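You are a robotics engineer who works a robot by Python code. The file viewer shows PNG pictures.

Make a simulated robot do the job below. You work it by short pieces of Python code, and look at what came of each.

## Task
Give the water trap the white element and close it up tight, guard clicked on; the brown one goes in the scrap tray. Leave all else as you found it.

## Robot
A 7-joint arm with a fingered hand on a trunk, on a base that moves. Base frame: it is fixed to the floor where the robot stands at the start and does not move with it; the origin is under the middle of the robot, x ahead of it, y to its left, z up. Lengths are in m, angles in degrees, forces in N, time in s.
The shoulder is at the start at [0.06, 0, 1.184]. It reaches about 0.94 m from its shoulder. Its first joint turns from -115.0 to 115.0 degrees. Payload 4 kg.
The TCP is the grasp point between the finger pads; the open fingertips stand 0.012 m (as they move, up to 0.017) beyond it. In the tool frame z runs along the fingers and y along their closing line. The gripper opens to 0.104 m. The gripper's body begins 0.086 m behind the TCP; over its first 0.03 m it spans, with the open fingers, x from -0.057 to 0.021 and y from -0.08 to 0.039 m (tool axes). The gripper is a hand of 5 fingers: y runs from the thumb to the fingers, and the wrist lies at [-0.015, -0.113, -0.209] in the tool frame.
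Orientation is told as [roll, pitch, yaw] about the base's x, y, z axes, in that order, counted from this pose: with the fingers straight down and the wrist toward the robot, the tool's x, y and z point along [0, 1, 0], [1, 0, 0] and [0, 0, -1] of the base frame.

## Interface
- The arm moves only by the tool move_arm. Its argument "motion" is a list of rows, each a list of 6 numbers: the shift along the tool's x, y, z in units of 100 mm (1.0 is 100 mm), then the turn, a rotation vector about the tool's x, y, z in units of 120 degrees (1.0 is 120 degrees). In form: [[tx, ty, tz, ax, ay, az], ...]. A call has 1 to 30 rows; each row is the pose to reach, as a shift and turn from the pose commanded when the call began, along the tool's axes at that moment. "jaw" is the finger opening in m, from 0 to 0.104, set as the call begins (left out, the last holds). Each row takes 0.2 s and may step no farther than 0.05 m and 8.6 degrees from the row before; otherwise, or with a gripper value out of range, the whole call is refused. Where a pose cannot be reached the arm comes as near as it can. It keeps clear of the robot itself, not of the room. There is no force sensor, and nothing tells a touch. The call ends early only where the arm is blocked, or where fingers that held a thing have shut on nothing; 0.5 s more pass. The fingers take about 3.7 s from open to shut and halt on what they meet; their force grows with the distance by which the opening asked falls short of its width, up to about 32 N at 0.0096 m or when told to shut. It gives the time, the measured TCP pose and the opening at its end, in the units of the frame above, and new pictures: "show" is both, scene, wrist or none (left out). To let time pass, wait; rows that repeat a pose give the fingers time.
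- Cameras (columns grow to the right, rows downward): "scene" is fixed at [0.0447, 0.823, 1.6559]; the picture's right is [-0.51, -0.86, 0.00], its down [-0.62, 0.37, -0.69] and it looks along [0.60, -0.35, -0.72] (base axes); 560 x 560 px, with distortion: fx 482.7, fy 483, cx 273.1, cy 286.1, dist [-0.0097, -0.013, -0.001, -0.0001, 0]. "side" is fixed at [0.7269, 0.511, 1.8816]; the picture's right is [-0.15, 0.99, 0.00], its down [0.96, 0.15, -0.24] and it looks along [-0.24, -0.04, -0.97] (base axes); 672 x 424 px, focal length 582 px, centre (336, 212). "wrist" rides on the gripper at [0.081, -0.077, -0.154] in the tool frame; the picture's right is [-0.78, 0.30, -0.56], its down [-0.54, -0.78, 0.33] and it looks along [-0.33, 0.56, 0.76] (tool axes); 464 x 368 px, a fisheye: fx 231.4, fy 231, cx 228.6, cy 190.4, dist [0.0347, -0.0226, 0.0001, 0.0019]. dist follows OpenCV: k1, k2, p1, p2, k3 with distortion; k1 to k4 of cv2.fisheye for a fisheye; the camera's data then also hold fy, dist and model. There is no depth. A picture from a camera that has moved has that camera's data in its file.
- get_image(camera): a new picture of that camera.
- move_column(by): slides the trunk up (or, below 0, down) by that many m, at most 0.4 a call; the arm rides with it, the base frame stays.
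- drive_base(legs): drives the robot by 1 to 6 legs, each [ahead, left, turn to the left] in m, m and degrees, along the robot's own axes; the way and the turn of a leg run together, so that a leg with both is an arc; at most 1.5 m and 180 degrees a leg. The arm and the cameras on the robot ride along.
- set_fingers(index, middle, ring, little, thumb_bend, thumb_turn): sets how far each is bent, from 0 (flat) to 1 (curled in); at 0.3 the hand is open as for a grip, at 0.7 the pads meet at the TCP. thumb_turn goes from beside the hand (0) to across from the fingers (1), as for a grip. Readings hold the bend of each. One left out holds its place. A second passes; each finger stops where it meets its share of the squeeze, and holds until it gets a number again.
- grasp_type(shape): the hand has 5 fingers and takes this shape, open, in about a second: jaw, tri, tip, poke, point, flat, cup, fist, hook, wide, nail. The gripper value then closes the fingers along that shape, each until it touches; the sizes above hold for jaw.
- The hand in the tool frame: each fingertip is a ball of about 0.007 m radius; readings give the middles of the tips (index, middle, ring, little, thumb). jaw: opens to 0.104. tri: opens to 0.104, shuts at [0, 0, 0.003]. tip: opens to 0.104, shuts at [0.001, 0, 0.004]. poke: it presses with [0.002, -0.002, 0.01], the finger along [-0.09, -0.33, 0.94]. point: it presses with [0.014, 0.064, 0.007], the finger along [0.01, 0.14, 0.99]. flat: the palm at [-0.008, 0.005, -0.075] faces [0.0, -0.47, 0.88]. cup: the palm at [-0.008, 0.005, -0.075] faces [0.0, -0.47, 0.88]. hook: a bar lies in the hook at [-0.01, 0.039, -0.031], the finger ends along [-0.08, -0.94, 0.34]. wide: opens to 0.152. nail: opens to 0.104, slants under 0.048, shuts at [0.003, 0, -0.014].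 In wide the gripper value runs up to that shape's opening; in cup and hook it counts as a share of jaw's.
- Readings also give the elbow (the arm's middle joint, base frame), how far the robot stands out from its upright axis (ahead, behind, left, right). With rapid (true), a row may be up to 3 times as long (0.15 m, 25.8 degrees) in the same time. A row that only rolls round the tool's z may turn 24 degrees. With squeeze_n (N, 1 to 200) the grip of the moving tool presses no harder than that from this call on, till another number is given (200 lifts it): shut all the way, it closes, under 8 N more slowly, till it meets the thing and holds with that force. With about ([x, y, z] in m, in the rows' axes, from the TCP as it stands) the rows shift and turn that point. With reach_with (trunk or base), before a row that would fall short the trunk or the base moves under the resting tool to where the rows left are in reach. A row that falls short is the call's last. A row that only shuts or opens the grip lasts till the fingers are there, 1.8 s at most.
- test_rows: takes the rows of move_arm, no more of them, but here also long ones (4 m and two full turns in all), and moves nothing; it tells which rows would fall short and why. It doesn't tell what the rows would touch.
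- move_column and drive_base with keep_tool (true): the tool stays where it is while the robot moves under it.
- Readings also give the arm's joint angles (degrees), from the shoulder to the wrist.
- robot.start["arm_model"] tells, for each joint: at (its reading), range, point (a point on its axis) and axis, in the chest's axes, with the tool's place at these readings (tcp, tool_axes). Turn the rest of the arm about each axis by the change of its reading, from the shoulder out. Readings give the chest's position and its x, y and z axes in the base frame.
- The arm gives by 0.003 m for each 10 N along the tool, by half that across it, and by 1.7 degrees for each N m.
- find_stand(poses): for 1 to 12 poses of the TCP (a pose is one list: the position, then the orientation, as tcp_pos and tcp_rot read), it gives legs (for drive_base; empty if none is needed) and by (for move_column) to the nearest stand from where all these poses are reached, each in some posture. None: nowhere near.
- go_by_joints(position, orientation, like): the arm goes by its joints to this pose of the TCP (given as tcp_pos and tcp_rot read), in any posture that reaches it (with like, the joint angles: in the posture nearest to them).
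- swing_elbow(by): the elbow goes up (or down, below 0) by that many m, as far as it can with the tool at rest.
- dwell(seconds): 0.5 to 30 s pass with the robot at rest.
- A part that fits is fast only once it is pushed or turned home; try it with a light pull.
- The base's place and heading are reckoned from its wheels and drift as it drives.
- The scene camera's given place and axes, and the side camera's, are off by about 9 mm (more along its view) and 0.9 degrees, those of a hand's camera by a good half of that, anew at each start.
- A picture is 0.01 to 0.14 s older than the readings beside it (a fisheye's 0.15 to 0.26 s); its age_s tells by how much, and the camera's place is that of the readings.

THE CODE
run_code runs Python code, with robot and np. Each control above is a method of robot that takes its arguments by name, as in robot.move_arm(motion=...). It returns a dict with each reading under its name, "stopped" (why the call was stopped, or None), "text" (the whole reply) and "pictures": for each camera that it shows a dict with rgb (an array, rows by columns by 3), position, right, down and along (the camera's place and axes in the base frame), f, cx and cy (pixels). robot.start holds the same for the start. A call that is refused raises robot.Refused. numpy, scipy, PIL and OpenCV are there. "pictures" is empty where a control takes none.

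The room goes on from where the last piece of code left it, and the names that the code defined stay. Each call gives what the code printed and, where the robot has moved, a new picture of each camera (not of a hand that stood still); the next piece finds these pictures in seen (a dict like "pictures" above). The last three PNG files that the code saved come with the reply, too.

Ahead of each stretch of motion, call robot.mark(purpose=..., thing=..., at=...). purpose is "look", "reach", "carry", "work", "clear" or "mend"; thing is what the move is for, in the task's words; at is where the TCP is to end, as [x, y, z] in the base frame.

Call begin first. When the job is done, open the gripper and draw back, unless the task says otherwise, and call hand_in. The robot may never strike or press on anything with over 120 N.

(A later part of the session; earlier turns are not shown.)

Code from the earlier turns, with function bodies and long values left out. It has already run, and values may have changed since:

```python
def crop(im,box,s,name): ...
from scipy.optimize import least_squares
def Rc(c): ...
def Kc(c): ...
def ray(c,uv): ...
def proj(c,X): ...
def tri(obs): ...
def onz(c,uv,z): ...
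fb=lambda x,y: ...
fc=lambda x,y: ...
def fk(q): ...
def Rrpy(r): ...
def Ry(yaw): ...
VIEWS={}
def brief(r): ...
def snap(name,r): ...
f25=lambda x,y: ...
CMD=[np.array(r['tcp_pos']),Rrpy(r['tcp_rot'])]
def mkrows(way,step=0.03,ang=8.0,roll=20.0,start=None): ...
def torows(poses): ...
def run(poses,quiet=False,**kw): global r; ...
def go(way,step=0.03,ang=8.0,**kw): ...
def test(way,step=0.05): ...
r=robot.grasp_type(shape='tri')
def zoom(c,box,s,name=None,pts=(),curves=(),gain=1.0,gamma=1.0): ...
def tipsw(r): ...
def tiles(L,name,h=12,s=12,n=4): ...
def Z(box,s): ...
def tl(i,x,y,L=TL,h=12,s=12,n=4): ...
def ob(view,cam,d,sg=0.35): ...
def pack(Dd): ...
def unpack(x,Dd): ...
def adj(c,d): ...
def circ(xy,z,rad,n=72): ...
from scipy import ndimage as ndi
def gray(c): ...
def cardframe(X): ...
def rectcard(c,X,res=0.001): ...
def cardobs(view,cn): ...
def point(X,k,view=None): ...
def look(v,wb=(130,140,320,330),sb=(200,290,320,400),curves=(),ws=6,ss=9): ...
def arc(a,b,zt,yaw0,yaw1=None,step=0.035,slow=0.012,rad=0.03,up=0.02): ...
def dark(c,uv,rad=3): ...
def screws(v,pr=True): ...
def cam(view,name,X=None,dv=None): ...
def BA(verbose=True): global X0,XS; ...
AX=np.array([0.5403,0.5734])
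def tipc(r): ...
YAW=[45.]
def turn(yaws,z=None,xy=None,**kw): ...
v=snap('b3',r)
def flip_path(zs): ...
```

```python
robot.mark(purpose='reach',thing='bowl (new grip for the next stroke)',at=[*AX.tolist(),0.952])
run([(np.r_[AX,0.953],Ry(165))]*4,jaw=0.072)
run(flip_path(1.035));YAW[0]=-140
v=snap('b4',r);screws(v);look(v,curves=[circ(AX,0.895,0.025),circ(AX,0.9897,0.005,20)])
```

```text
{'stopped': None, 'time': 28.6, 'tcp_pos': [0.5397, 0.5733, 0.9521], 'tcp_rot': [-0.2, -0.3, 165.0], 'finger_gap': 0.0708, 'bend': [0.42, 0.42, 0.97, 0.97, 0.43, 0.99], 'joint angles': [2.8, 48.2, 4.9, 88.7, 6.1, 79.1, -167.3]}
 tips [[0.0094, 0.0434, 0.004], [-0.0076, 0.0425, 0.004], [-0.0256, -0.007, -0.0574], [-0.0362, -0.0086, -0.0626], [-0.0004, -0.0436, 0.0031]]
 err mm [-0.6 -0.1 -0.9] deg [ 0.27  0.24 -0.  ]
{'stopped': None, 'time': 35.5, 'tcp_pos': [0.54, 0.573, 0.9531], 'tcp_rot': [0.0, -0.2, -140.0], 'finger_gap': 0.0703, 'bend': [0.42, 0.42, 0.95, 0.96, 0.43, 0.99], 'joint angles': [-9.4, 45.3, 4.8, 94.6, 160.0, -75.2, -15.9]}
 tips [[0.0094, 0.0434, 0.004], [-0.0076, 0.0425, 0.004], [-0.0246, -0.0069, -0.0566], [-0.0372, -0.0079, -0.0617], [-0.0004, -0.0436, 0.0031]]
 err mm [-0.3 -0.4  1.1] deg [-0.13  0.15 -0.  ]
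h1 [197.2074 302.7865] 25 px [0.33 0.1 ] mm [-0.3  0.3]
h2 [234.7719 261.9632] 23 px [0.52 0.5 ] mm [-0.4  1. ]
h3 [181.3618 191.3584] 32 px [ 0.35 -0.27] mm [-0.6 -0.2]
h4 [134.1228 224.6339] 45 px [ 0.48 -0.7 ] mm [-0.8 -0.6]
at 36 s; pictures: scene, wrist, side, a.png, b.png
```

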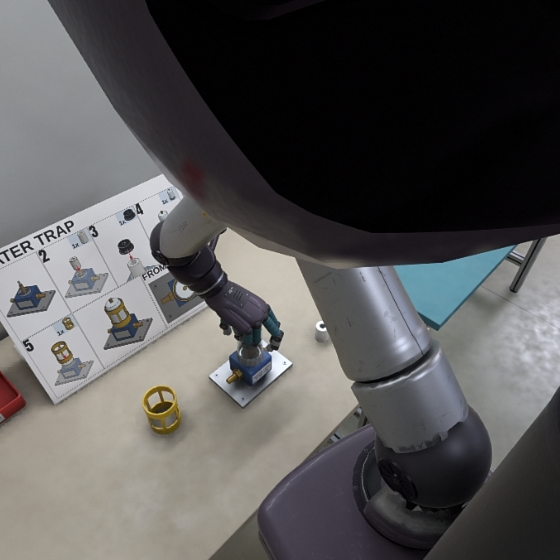

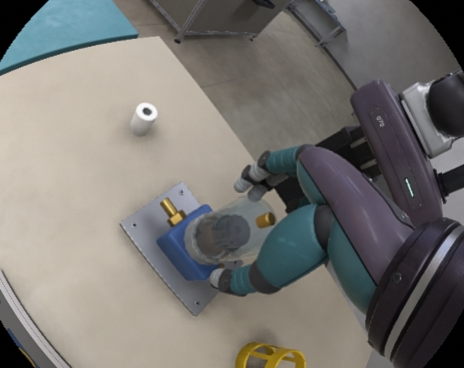

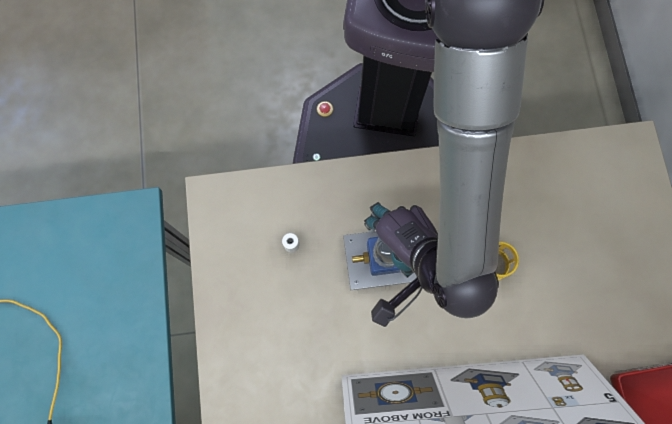

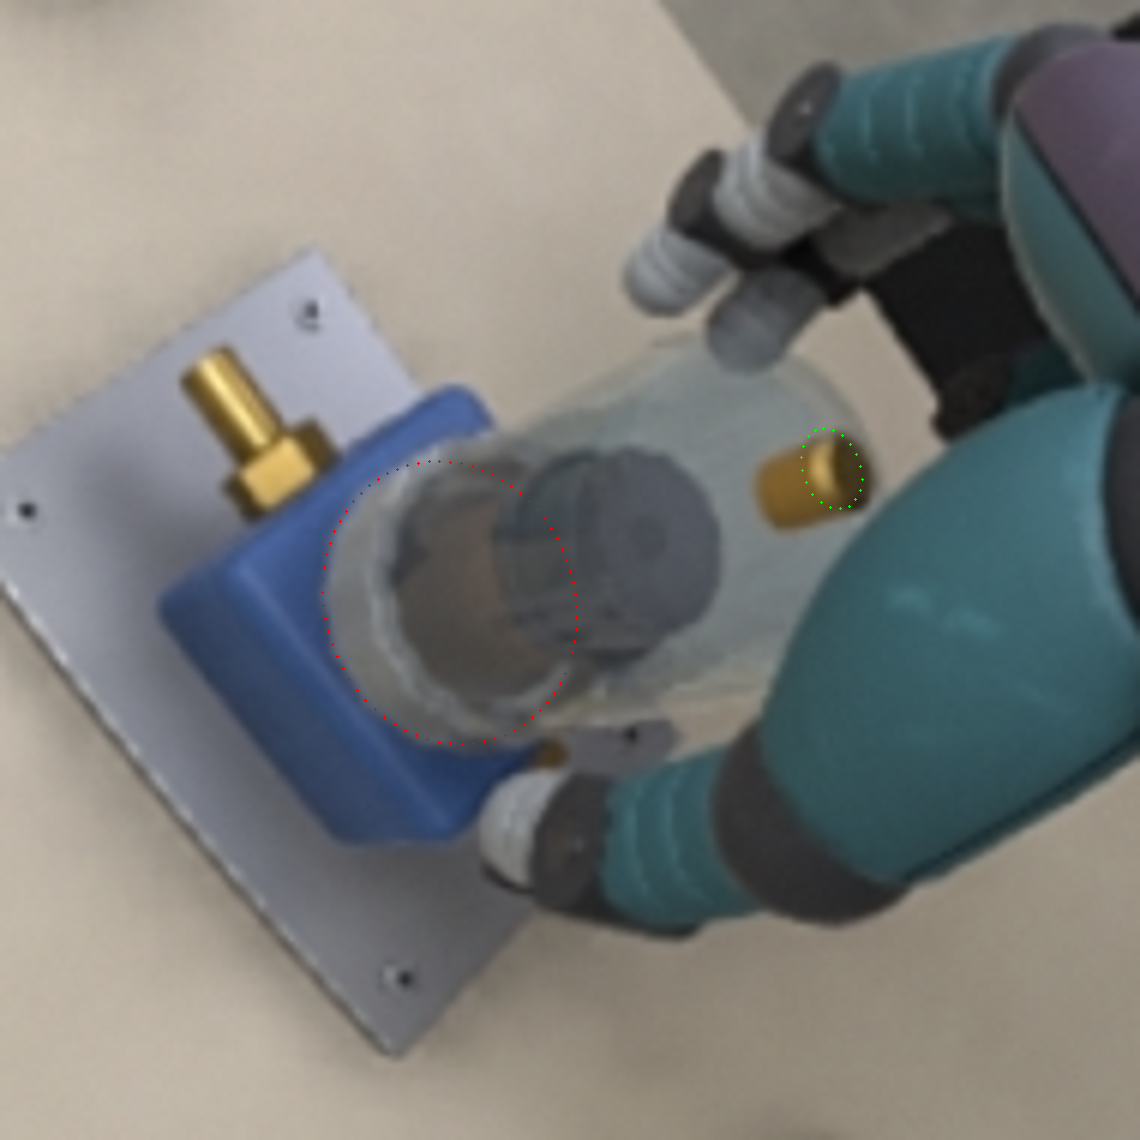

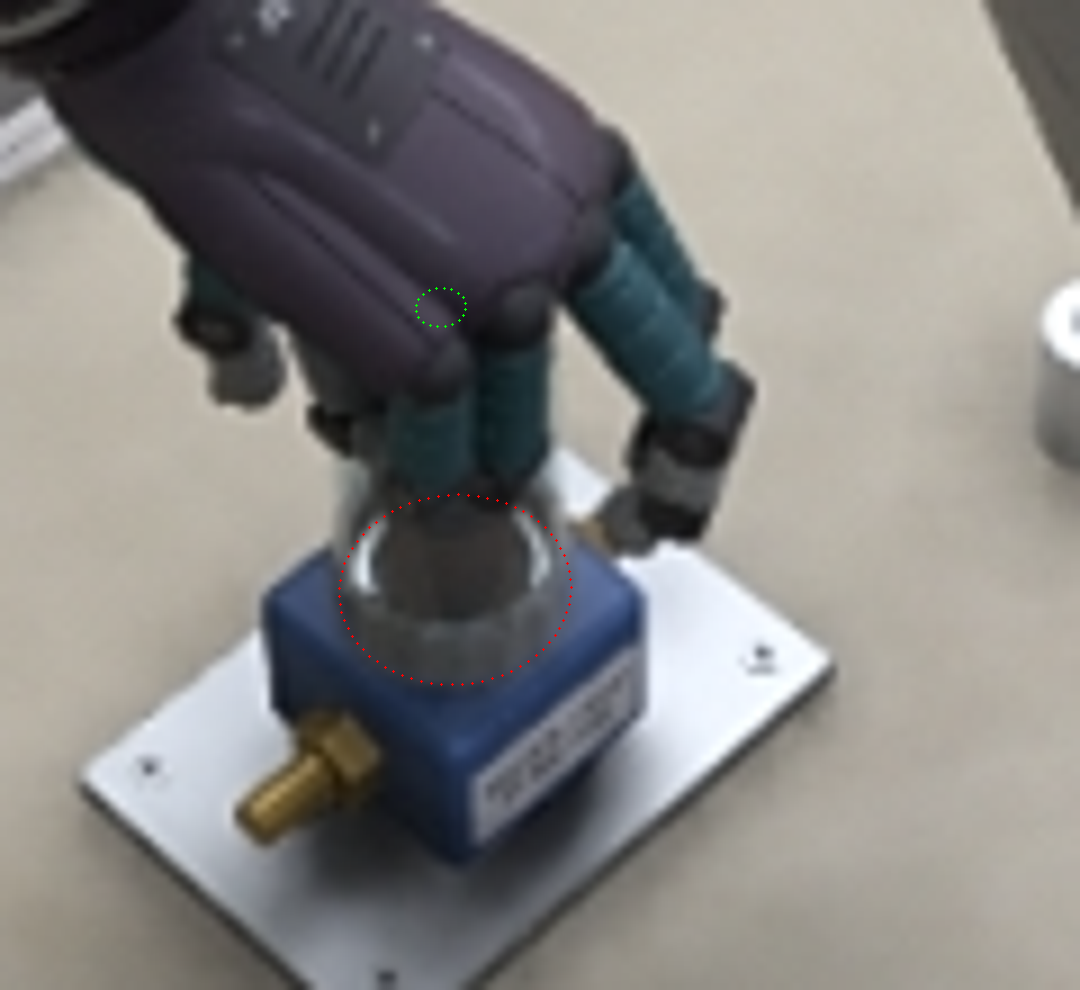

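```python
def stroke(y1,z=None,rate=12,**kw):
    """turn about the upright to yaw y1; the change of height is spread over the slower first and last rows"""
    y0=YAW[0];s=np.sign(y1-y0);tot=abs(y1-y0);head=[5,8];tail=[8,6,2]
    mid=tot-sum(head)-sum(tail);n=int(np.ceil(mid/rate));st=head+[mid/n]*n+tail
    ys=y0+s*np.cumsum(st);z0=CMD[0][2];z=z0 if z is None else z
    fr=[0.25,0.5]+[0.5]*n+[0.75,1,1]
    r=run([(np.r_[CMD[0][:2],z0+(z-z0)*f],Ry(y)) for y,f in zip(ys,fr)],**kw);YAW[0]=y1;print(' tipc',tipc(r));return r
run([(CMD[0],CMD[1])],jaw=0.0,squeeze_n=16);print(tipc(r));snap('b5',r)
robot.mark(purpose='work',thing='bowl',at=[*AX.tolist(),0.957])
stroke(45,z=0.957)
v=snap('b6',r);screws(v);look(v,curves=[circ(AX,0.895,0.025),circ(AX,0.9897,0.005,20)])
```

```text
{'stopped': None, 'time': 37.5, 'tcp_pos': [0.54, 0.5727, 0.953], 'tcp_rot': [0.0, -0.2, -140.0], 'finger_gap': 0.0407, 'bend': [0.55, 0.54, 0.99, 1.0, 0.55, 1.0], 'joint angles': [-9.4, 45.3, 4.7, 94.6, 160.0, -75.2, -15.9]}
 tips [[0.0091, 0.0266, 0.004], [-0.0081, 0.0279, 0.0043], [-0.0238, -0.0076, -0.0612], [-0.0367, -0.0079, -0.0669], [-0.0001, -0.0293, 0.003]]
 err mm [-0.3 -0.7  1. ] deg [-0.13  0.15 -0.  ]
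(array([-1.6, -0.3]), np.float64(29.0), array([0.5392, 0.5741, 0.953 ]))
{'stopped': None, 'time': 41.5, 'tcp_pos': [0.5378, 0.5744, 0.9543], 'tcp_rot': [0.2, -0.1, 45.2], 'finger_gap': 0.038, 'bend': [0.54, 0.53, 1.0, 1.0, 0.55, 1.0], 'joint angles': [59.3, 47.5, 55.0, 124.7, -27.1, 7.3, -40.5]}
 tips [[0.0088, 0.0285, 0.004], [-0.0082, 0.0289, 0.0048], [-0.0249, -0.0034, -0.0647], [-0.0367, -0.0049, -0.0713], [0.0009, -0.0284, 0.0032]]
 err mm [-2.5  1.  -2.7] deg [0.21 0.07 0.2 ]
 tipc (array([-0.4,  0.8]), np.float64(29.2), array([0.5386, 0.5747, 0.9543]))
h1 [184.0787 191.1854] 41 px [-1.37 -0.27] mm [-1.8  0.7]
h2 [135.0674 221.4646] 48 px [-0.91  1.93] mm [-1.7 -1.9]
h3 [193.7236 302.4158] 49 px [1.86 0.32] mm [ 2.1 -1.3]
at 42 s; pictures: scene, wrist, side, a.png, b.png
```

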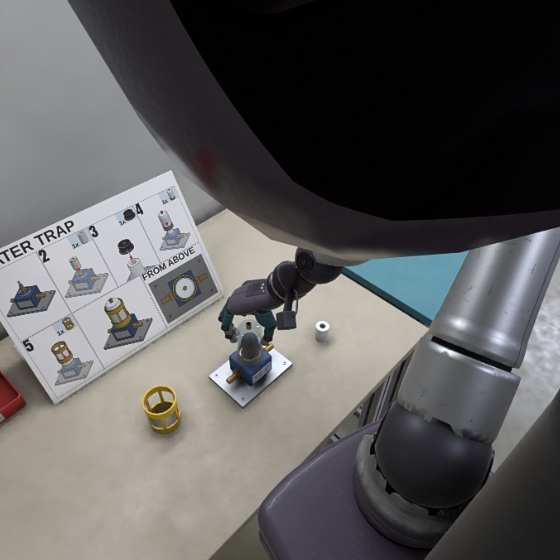

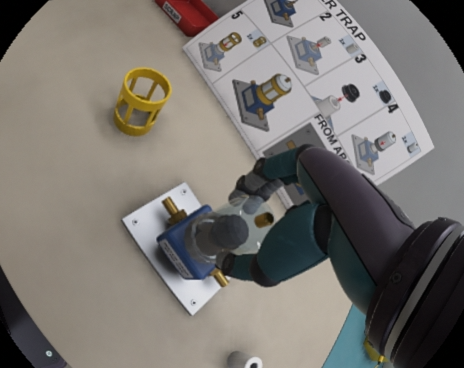

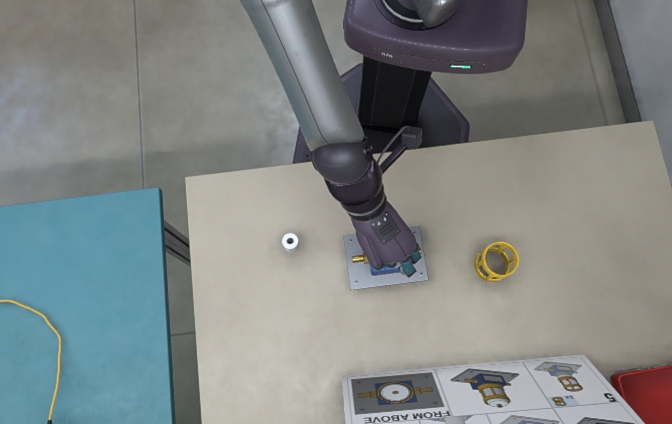

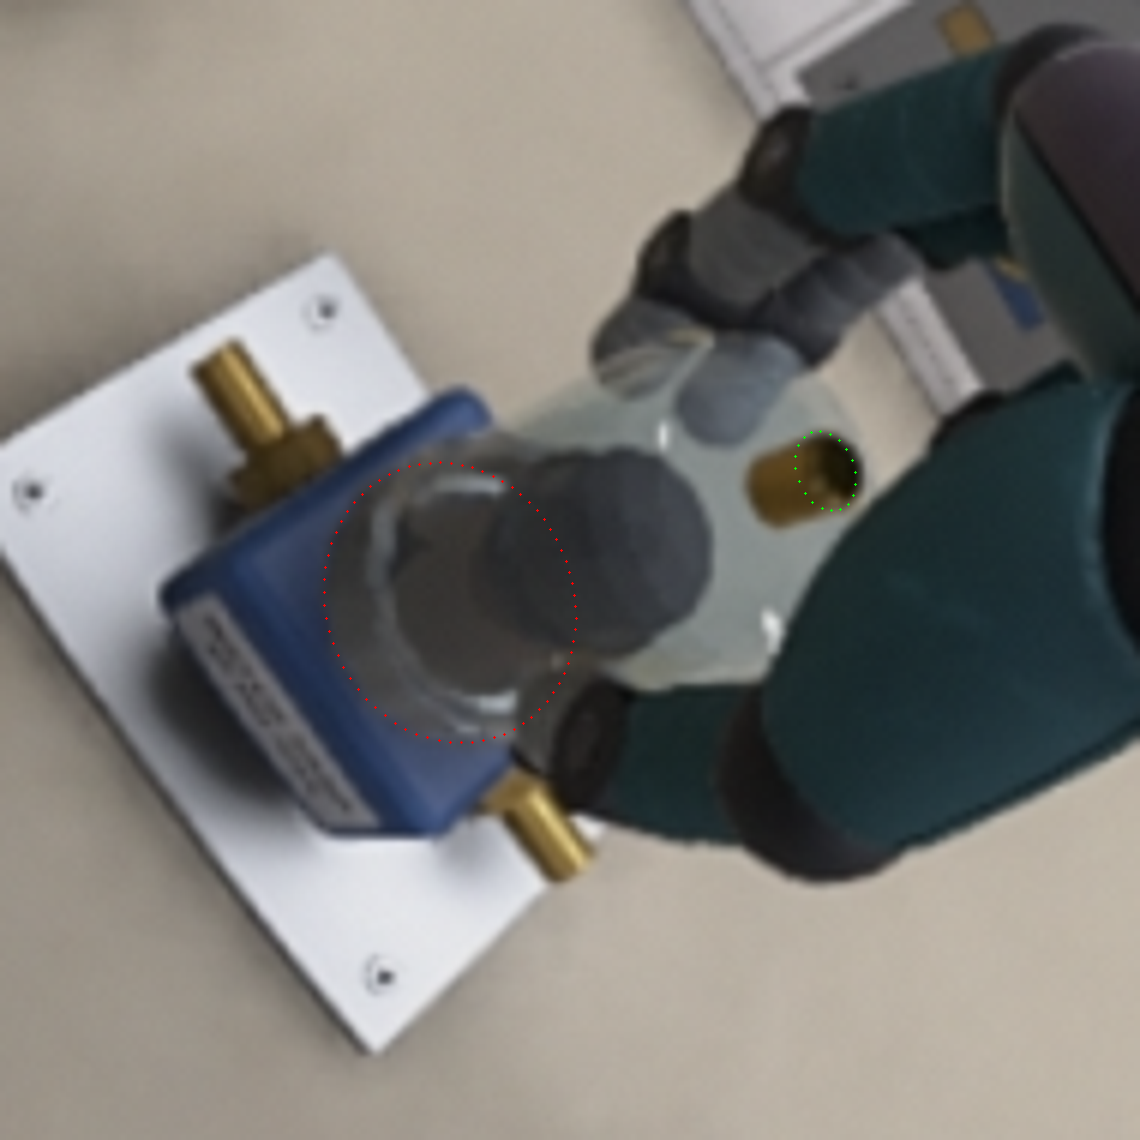

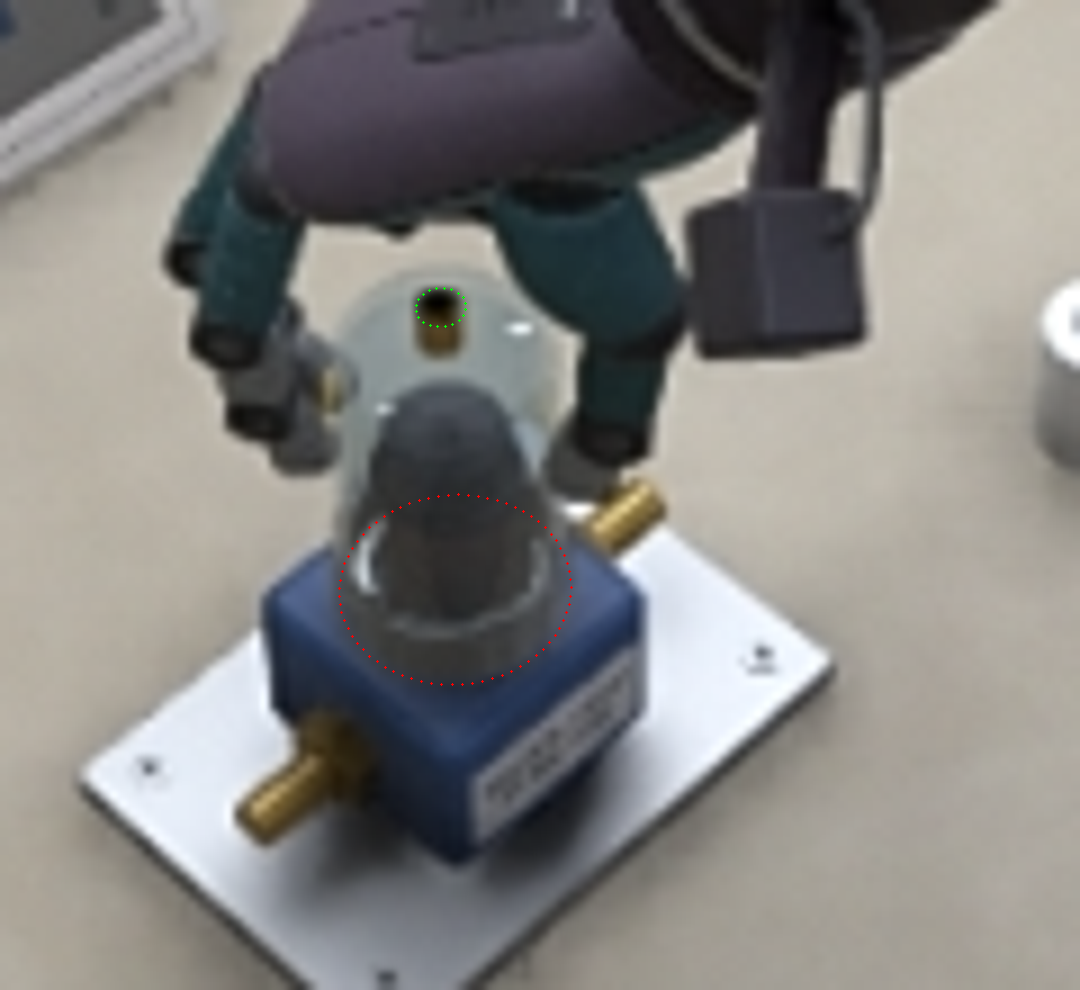

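```python
def shift(a,b,box,ch=None,init=(0,0)):
    f=(lambda c:gray(c)) if ch is None else ch
    A=ndi.gaussian_filter(f(a),0.6);B=ndi.gaussian_filter(f(b),0.6);y,x=np.mgrid[box[1]:box[3],box[0]:box[2]];T=A[y,x]
    s=least_squares(lambda p:(ndi.map_coordinates(B,[y+p[1],x+p[0]],order=3)*p[2]+p[3]-T).ravel(),[init[0]+0.01,init[1]+0.01,1,0.1],diff_step=1e-2);return s.x[:2],round(float(np.sqrt(2*s.cost/T.size)),1)
brass=lambda c:c['rgb'][...,0].astype(float)-c['rgb'][...,2]
c=cam('b1','scene');PXMM=(proj(c,[*AX,0.985])-proj(c,[*AX,0.984]))[0];print('px per mm',PXMM)
print(shift(VIEWS['b1']['scene'],VIEWS['b6']['scene'],(244,320,254,332)))
print(r['elbow'])
robot.mark(purpose='work',thing='bowl',at=[*AX.tolist(),0.958])
stroke(145,z=0.958)
print(r['elbow'])
v=snap('b7',r);screws(v);look(v,curves=[circ(AX,0.895,0.025),circ(AX,0.9897,0.005,20)])
```

```text
px per mm [-0.0179 -0.352 ]
(array([-0.0554, -0.4636]), 2.4)
[0.2776, 0.3323, 1.4228]
{'stopped': None, 'time': 44.1, 'tcp_pos': [0.5402, 0.5725, 0.9552], 'tcp_rot': [0.4, 0.3, 145.1], 'finger_gap': 0.0397, 'bend': [0.54, 0.53, 1.0, 1.0, 0.55, 1.0], 'joint angles': [46.5, 75.3, 71.8, 91.5, -39.7, 84.7, -113.0]}
 tips [[0.0099, 0.0275, 0.0039], [-0.0081, 0.0295, 0.0046], [-0.0249, -0.0034, -0.0647], [-0.0367, -0.0049, -0.0713], [0.0, -0.0281, 0.0031]]
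 err mm [-0.1 -0.9 -2.8] deg [-0.5  -0.02  0.1 ]
 tipc (array([-2.2,  1. ]), np.float64(29.1), array([0.5406, 0.5748, 0.9552]))
[0.3779, 0.3099, 1.2723]
h1 [235.5296 255.8764] 15 px [0.24 2.85] mm [ 3.9 -0.6]
h2 [211.258  201.6481] 15 px [-0.81 -0.68] mm [-1.  -1.1]
h3 [132.394  234.8979] 30 px [-0.32  2.21] mm [ 2.4 -0.7]
h4 [162.6293 296.186 ] 61 px [1.53 1.33] mm [1.8 1.4]
at 44 s; pictures: scene, wrist, side, a.png, b.png
```

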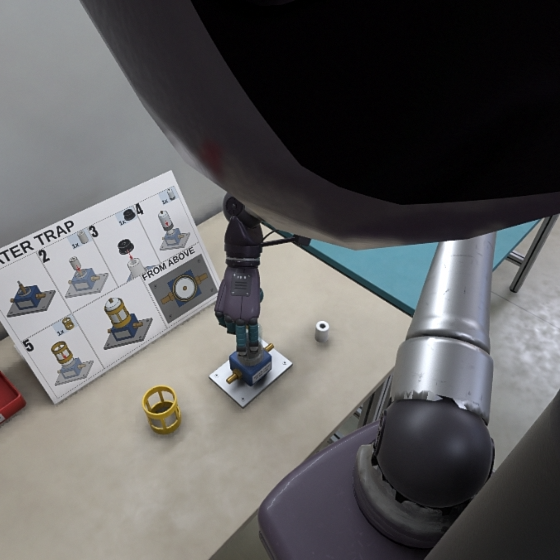

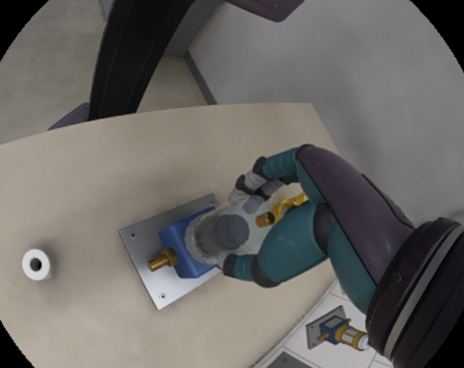

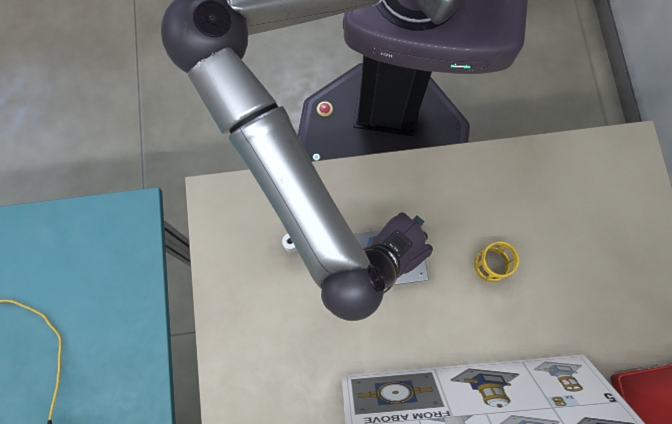

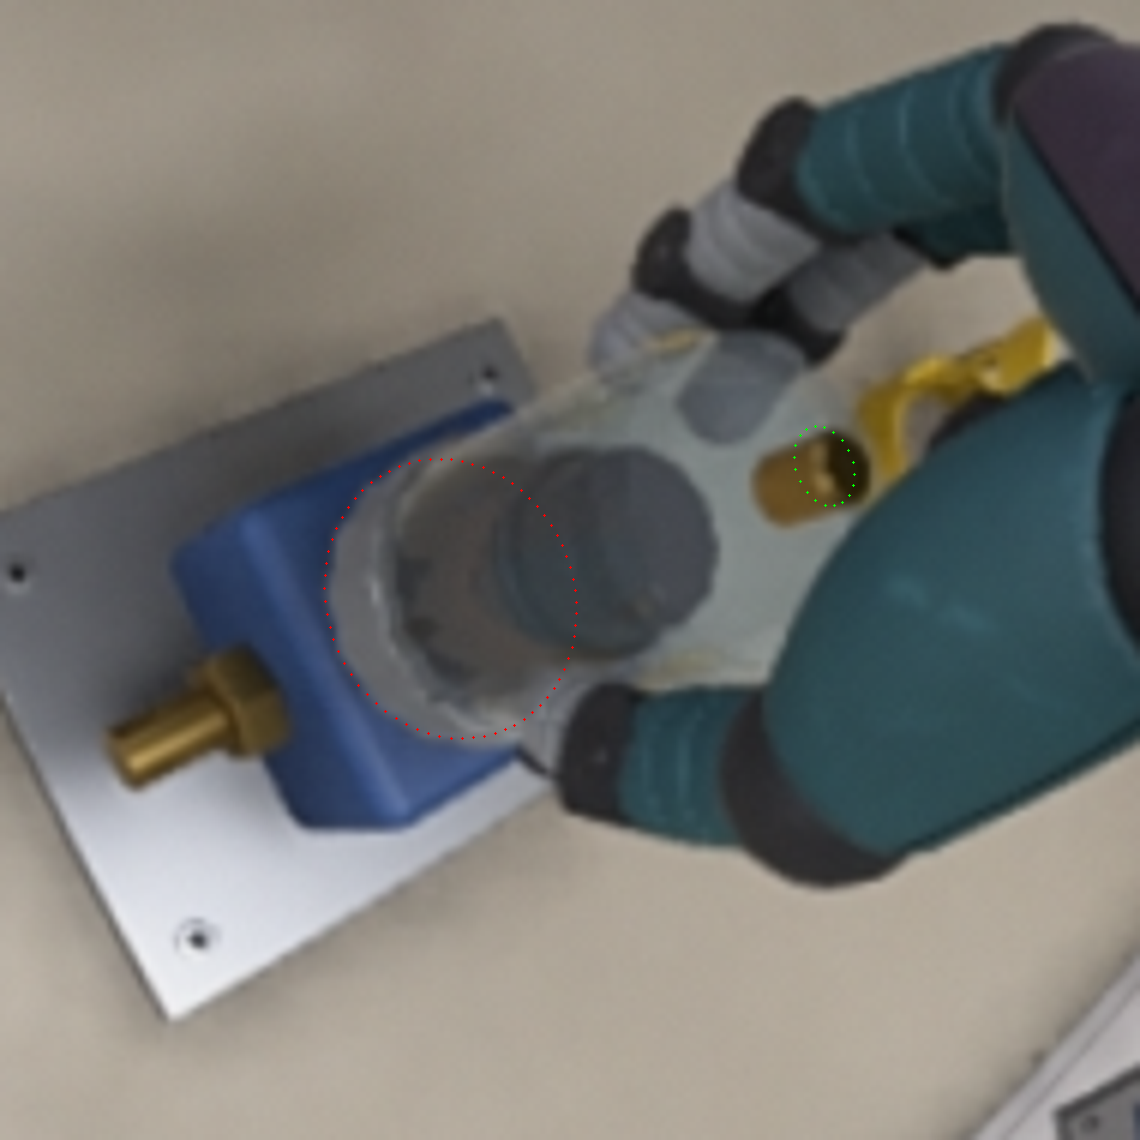

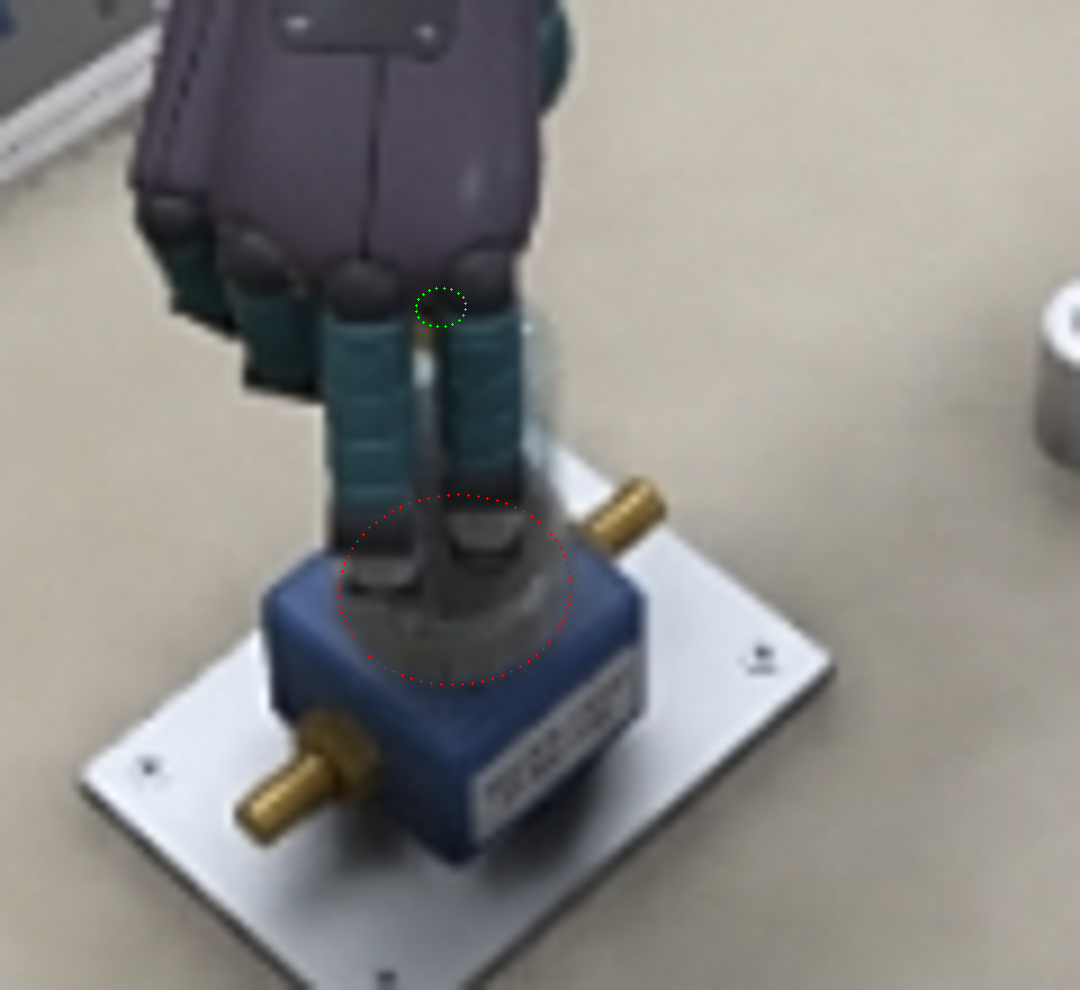

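```python
def rng(y0,ys):
    print(robot.test_rows(motion=[[0,0,0,0,0,-(y-y0)/120] for y in ys])['text'].split('\n')[0])
rng(145,range(155,300,10))
rng(145,[160,175,190,205]+list(range(185,-240,-20)))
```

```text
would fall short: row 10, 11, 12, 13, 14, 15 (row 10: joint 6, 7 at its end (1 is at the shoulder); short by 0.002 m and 7.0 degrees; another posture of the arm reaches the last pose; with reach_with the robot looks for a place from which the rows are in reach)
every row is in reach
at 44 s; pictures: scene, wrist, side
```

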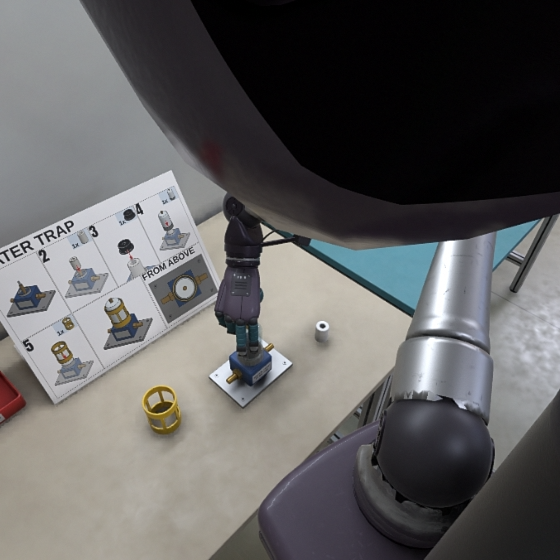

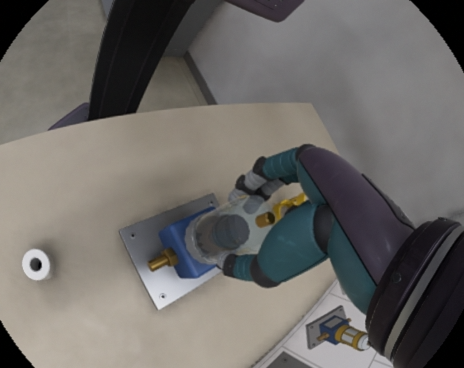

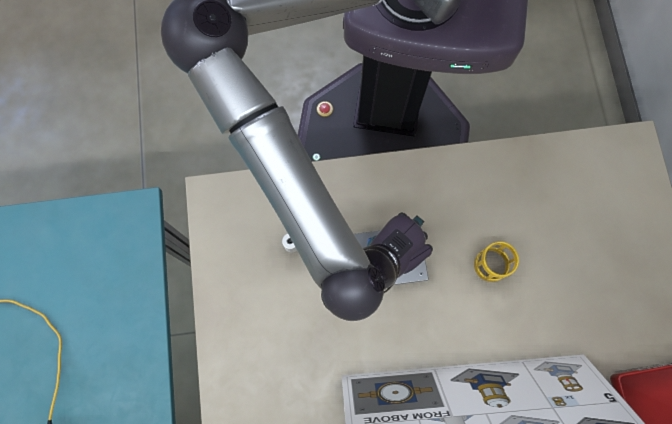

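```python
robot.mark(purpose='work',thing='bowl',at=[*AX.tolist(),0.959])
stroke(195,z=0.959)
print(r['elbow'])
v=snap('b8',r);screws(v);look(v,curves=[circ(AX,0.895,0.025),circ(AX,0.9907,0.005,20)])
```

```text
{'stopped': None, 'time': 45.9, 'tcp_pos': [0.5398, 0.5726, 0.9543], 'tcp_rot': [-0.3, 0.1, -165.0], 'finger_gap': 0.0397, 'bend': [0.54, 0.54, 1.0, 1.0, 0.55, 1.0], 'joint angles': [34.7, 75.0, 71.4, 90.2, -53.7, 102.7, -146.4]}
 tips [[0.0091, 0.0265, 0.0039], [-0.0088, 0.0284, 0.0048], [-0.0249, -0.0034, -0.0647], [-0.0367, -0.0049, -0.0713], [0.0004, -0.0284, 0.0029]]
 err mm [-0.5 -0.8 -4.7] deg [ 0.32 -0.02  0.  ]
 tipc (array([-2.7,  0.2]), np.float64(28.8), array([0.5389, 0.5752, 0.9543]))
[0.4259, 0.3603, 1.2724]
h1 [217.1183 291.6836] 21 px [ 1.38 -0.63] mm [-1.8  1.2]
h3 [159.1735 196.4125] 27 px [-0.15 -0.11] mm [ 0.  -0.2]
h4 [131.6323 252.2616] 35 px [0.65 0.27] mm [-0.3  0.7]
at 46 s; pictures: scene, wrist, side, a.png, b.png
```

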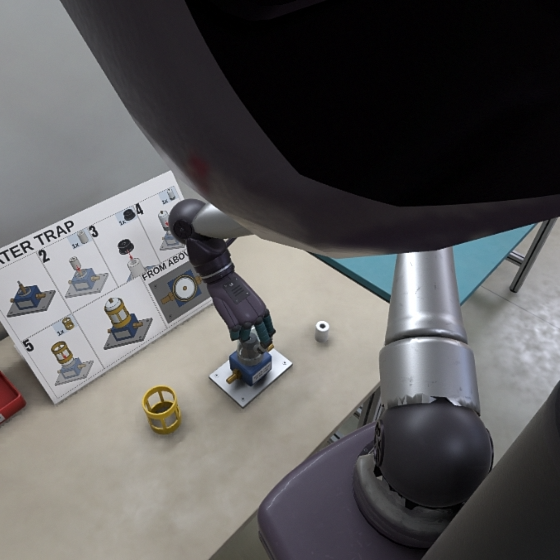

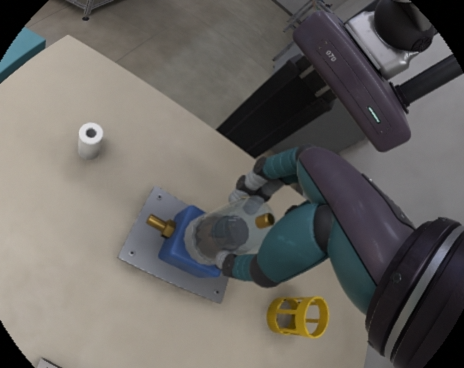

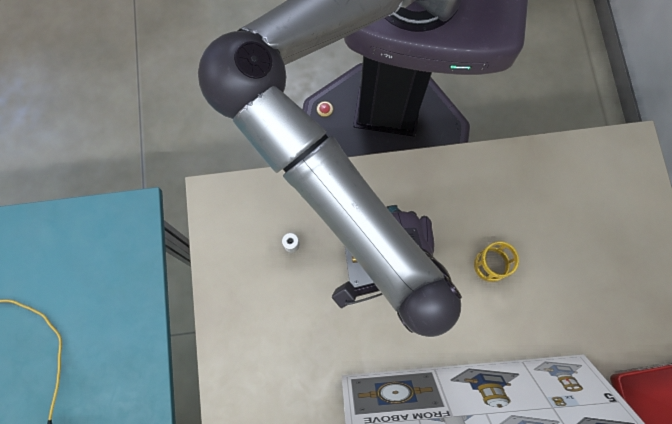

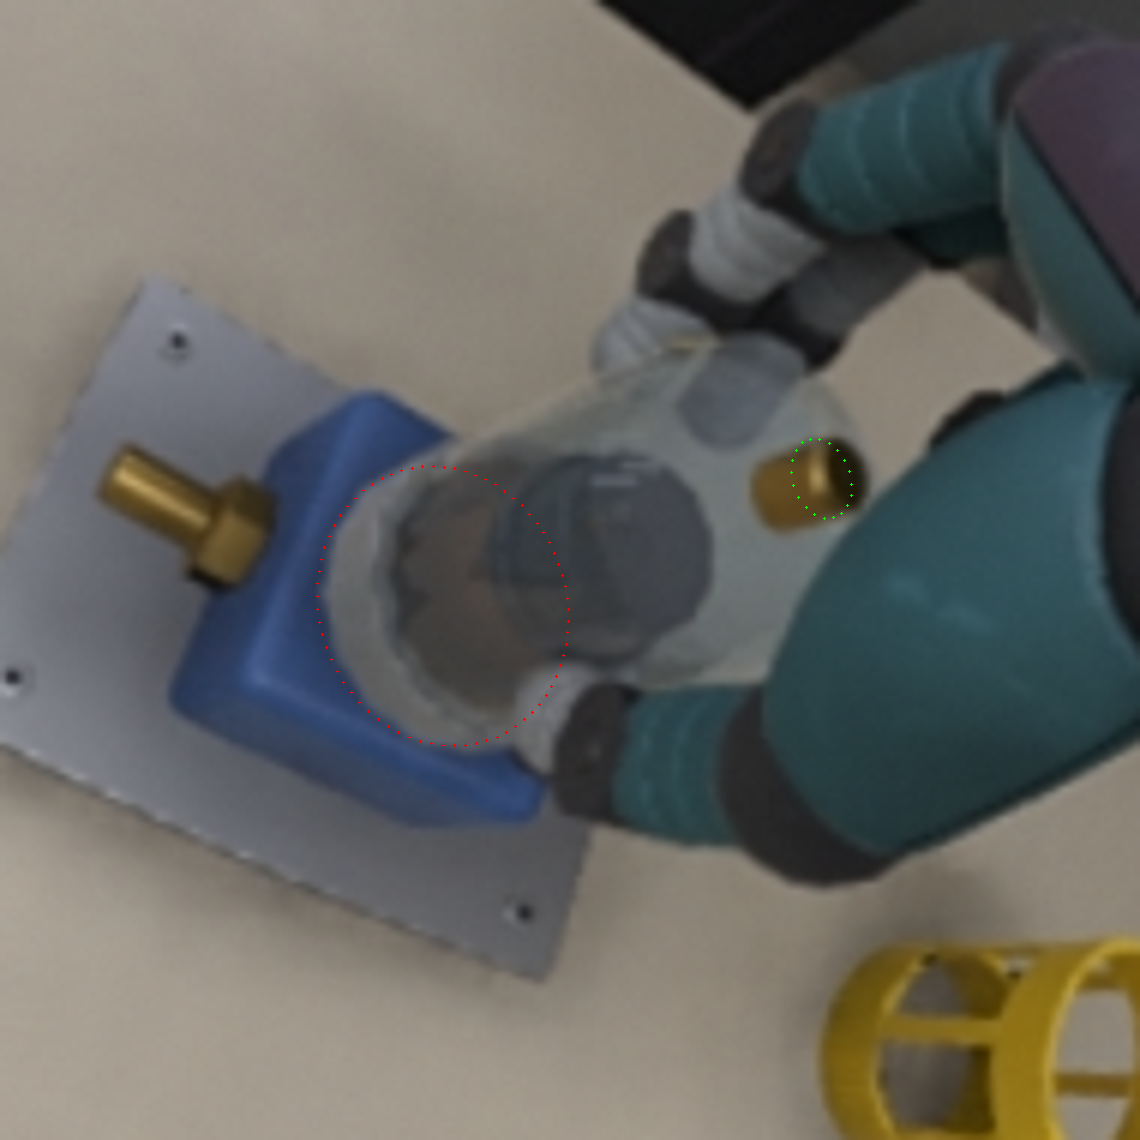

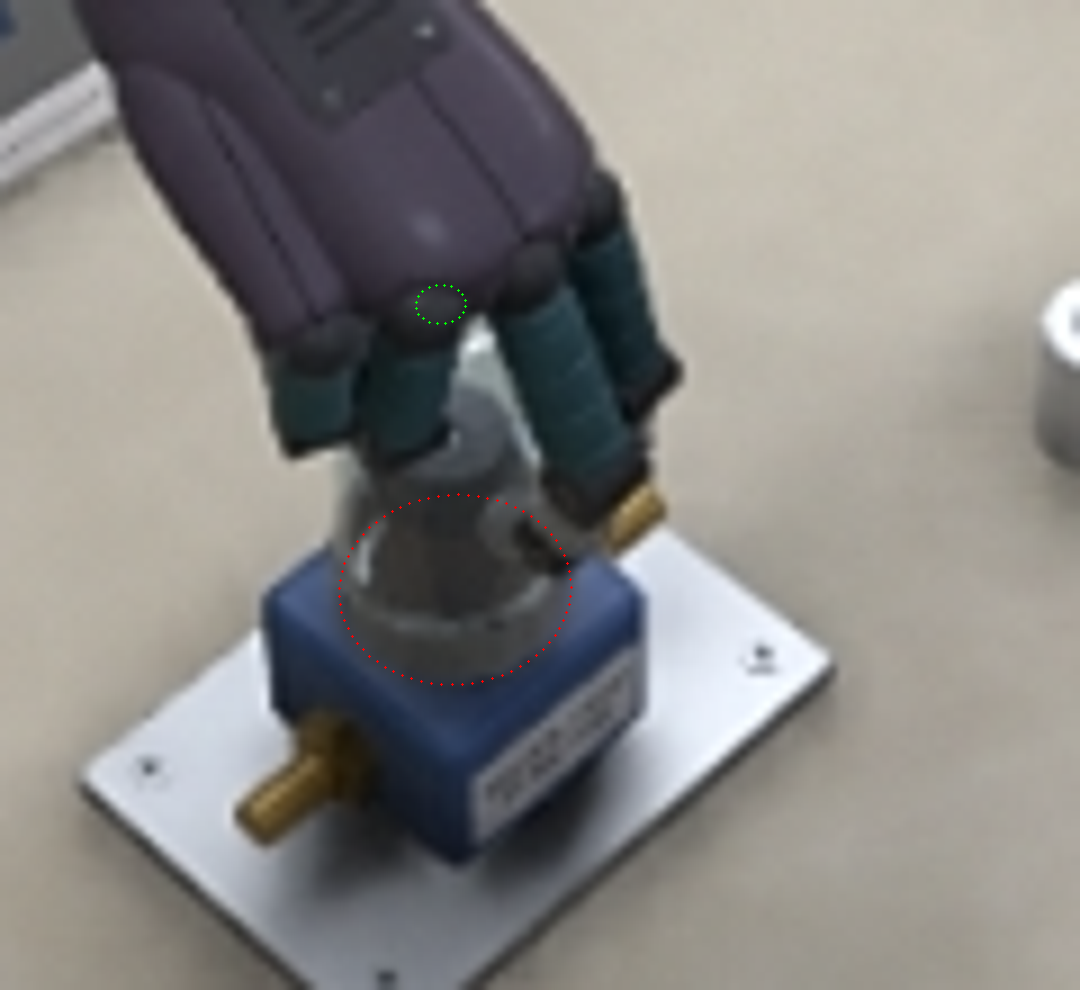

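```python
robot.mark(purpose='reach',thing='bowl (new grip for the next stroke)',at=[*AX.tolist(),0.954])
run([(np.r_[AX,0.954],CMD[1])]*3,jaw=0.068)
stroke(-140,rate=20);print(r['elbow'])
v=snap('b9',r);screws(v)
assert r['stopped'] is None and np.linalg.norm(r['e'])<0.003 and np.linalg.norm(r['er'])<1.5
run([(CMD[0],CMD[1])],jaw=0.0,squeeze_n=16);print(tipc(r));screws(snap('b10',r))
robot.mark(purpose='work',thing='bowl',at=[*AX.tolist(),0.959])
stroke(45,z=0.9595);print(r['elbow'])
v=snap('b11',r);screws(v);look(v,curves=[circ(AX,0.895,0.025),circ(AX,0.9907,0.005,20)])
print(shift(VIEWS['b1']['scene'],v['scene'],(244,320,254,332),init=(0,-1)))
```

```text
{'stopped': None, 'time': 47.0, 'tcp_pos': [0.5419, 0.5731, 0.9552], 'tcp_rot': [-0.3, 0.1, -165.0], 'finger_gap': 0.069, 'bend': [0.43, 0.43, 0.97, 0.98, 0.44, 0.99], 'joint angles': [34.6, 75.7, 71.8, 89.8, -54.3, 103.1, -146.3]}
 tips [[0.0092, 0.0427, 0.0039], [-0.0089, 0.042, 0.0039], [-0.0248, -0.0072, -0.0586], [-0.0356, -0.0076, -0.0646], [-0.0007, -0.0425, 0.0031]]
 err mm [ 1.6 -0.3  1.2] deg [ 0.32 -0.02  0.  ]
{'stopped': None, 'time': 51.8, 'tcp_pos': [0.5404, 0.5731, 0.9543], 'tcp_rot': [0.0, -0.3, -139.9], 'finger_gap': 0.0697, 'bend': [0.43, 0.43, 0.95, 0.97, 0.43, 0.99], 'joint angles': [-0.9, 46.2, 16.5, 94.6, 153.0, -78.0, -10.0]}
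 tips [[0.0092, 0.0427, 0.0039], [-0.0089, 0.042, 0.0039], [-0.0254, -0.0069, -0.0563], [-0.0378, -0.008, -0.0621], [-0.0007, -0.0425, 0.0031]]
 err mm [ 0.1 -0.3  0.3] deg [-0.19  0.23  0.1 ]
 tipc (array([1.8, 0.4]), np.float64(43.0), array([0.5412, 0.5715, 0.9543]))
[0.4056, 0.558, 1.4253]
h1 [196.22   303.3942] 28 px [0.15 1.5 ] mm [0.7 1.7]
h2 [234.4486 263.5363] 17 px [1.17 2.55] mm [0.  3.9]
h3 [182.6704 192.6641] 34 px [2.41 1.01] mm [-2.7  2.2]
h4 [135.1818 224.6118] 43 px [ 1.93 -0.54] mm [-2.4  0.2]
{'stopped': None, 'time': 53.8, 'tcp_pos': [0.5406, 0.5721, 0.9541], 'tcp_rot': [0.0, -0.3, -139.8], 'finger_gap': 0.0401, 'bend': [0.55, 0.54, 0.99, 1.0, 0.55, 1.0], 'joint angles': [-0.8, 46.2, 16.5, 94.6, 152.9, -78.0, -10.1]}
 tips [[0.0087, 0.0263, 0.005], [-0.0096, 0.0274, 0.0042], [-0.0244, -0.006, -0.0621], [-0.0361, -0.0085, -0.0669], [-0.0001, -0.0296, 0.003]]
 err mm [ 0.3 -1.3  0.1] deg [-0.19  0.23  0.2 ]
(array([-2.1, -0.6]), np.float64(29.0), array([0.5397, 0.5741, 0.9541]))
h1 [196.7065 303.0811] 23 px [0.36 0.79] mm [0.1 1.1]
h3 [180.7665 192.6544] 33 px [0.07 0.72] mm [0.3 0.9]
h4 [134.1071 225.8355] 41 px [0.5  0.43] mm [-0.4  0.6]
{'stopped': None, 'time': 58.1, 'tcp_pos': [0.538, 0.575, 0.9564], 'tcp_rot': [0.1, 0.1, 45.6], 'finger_gap': 0.0372, 'bend': [0.54, 0.53, 1.0, 1.0, 0.55, 1.0], 'joint angles': [58.9, 46.4, 54.6, 124.7, -20.5, 7.7, -46.7]}
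 tips [[0.0097, 0.0271, 0.0039], [-0.0082, 0.0274, 0.0054], [-0.0245, -0.0038, -0.0666], [-0.037, -0.0049, -0.0707], [0.0008, -0.0292, 0.0034]]
 err mm [-2.3  1.6 -3.1] deg [-0.    0.14  0.6 ]
 tipc (array([ 0.3, -0.3]), np.float64(28.9), array([0.5376, 0.575 , 0.9564]))
[0.2781, 0.3424, 1.4254]
h1 [185.3658 192.1133] 41 px [ 0.   -0.92] mm [0.4 1.2]
h2 [135.7918 219.9561] 59 px [-0.28 -0.86] mm [-0.  1.]
h3 [190.5413 302.6819] 49 px [-0.55 -0.22] mm [-0.6  0.5]
(array([-0.1346, -0.9985]), 3.9)
at 58 s; pictures: scene, wrist, side, a.png, b.png
```

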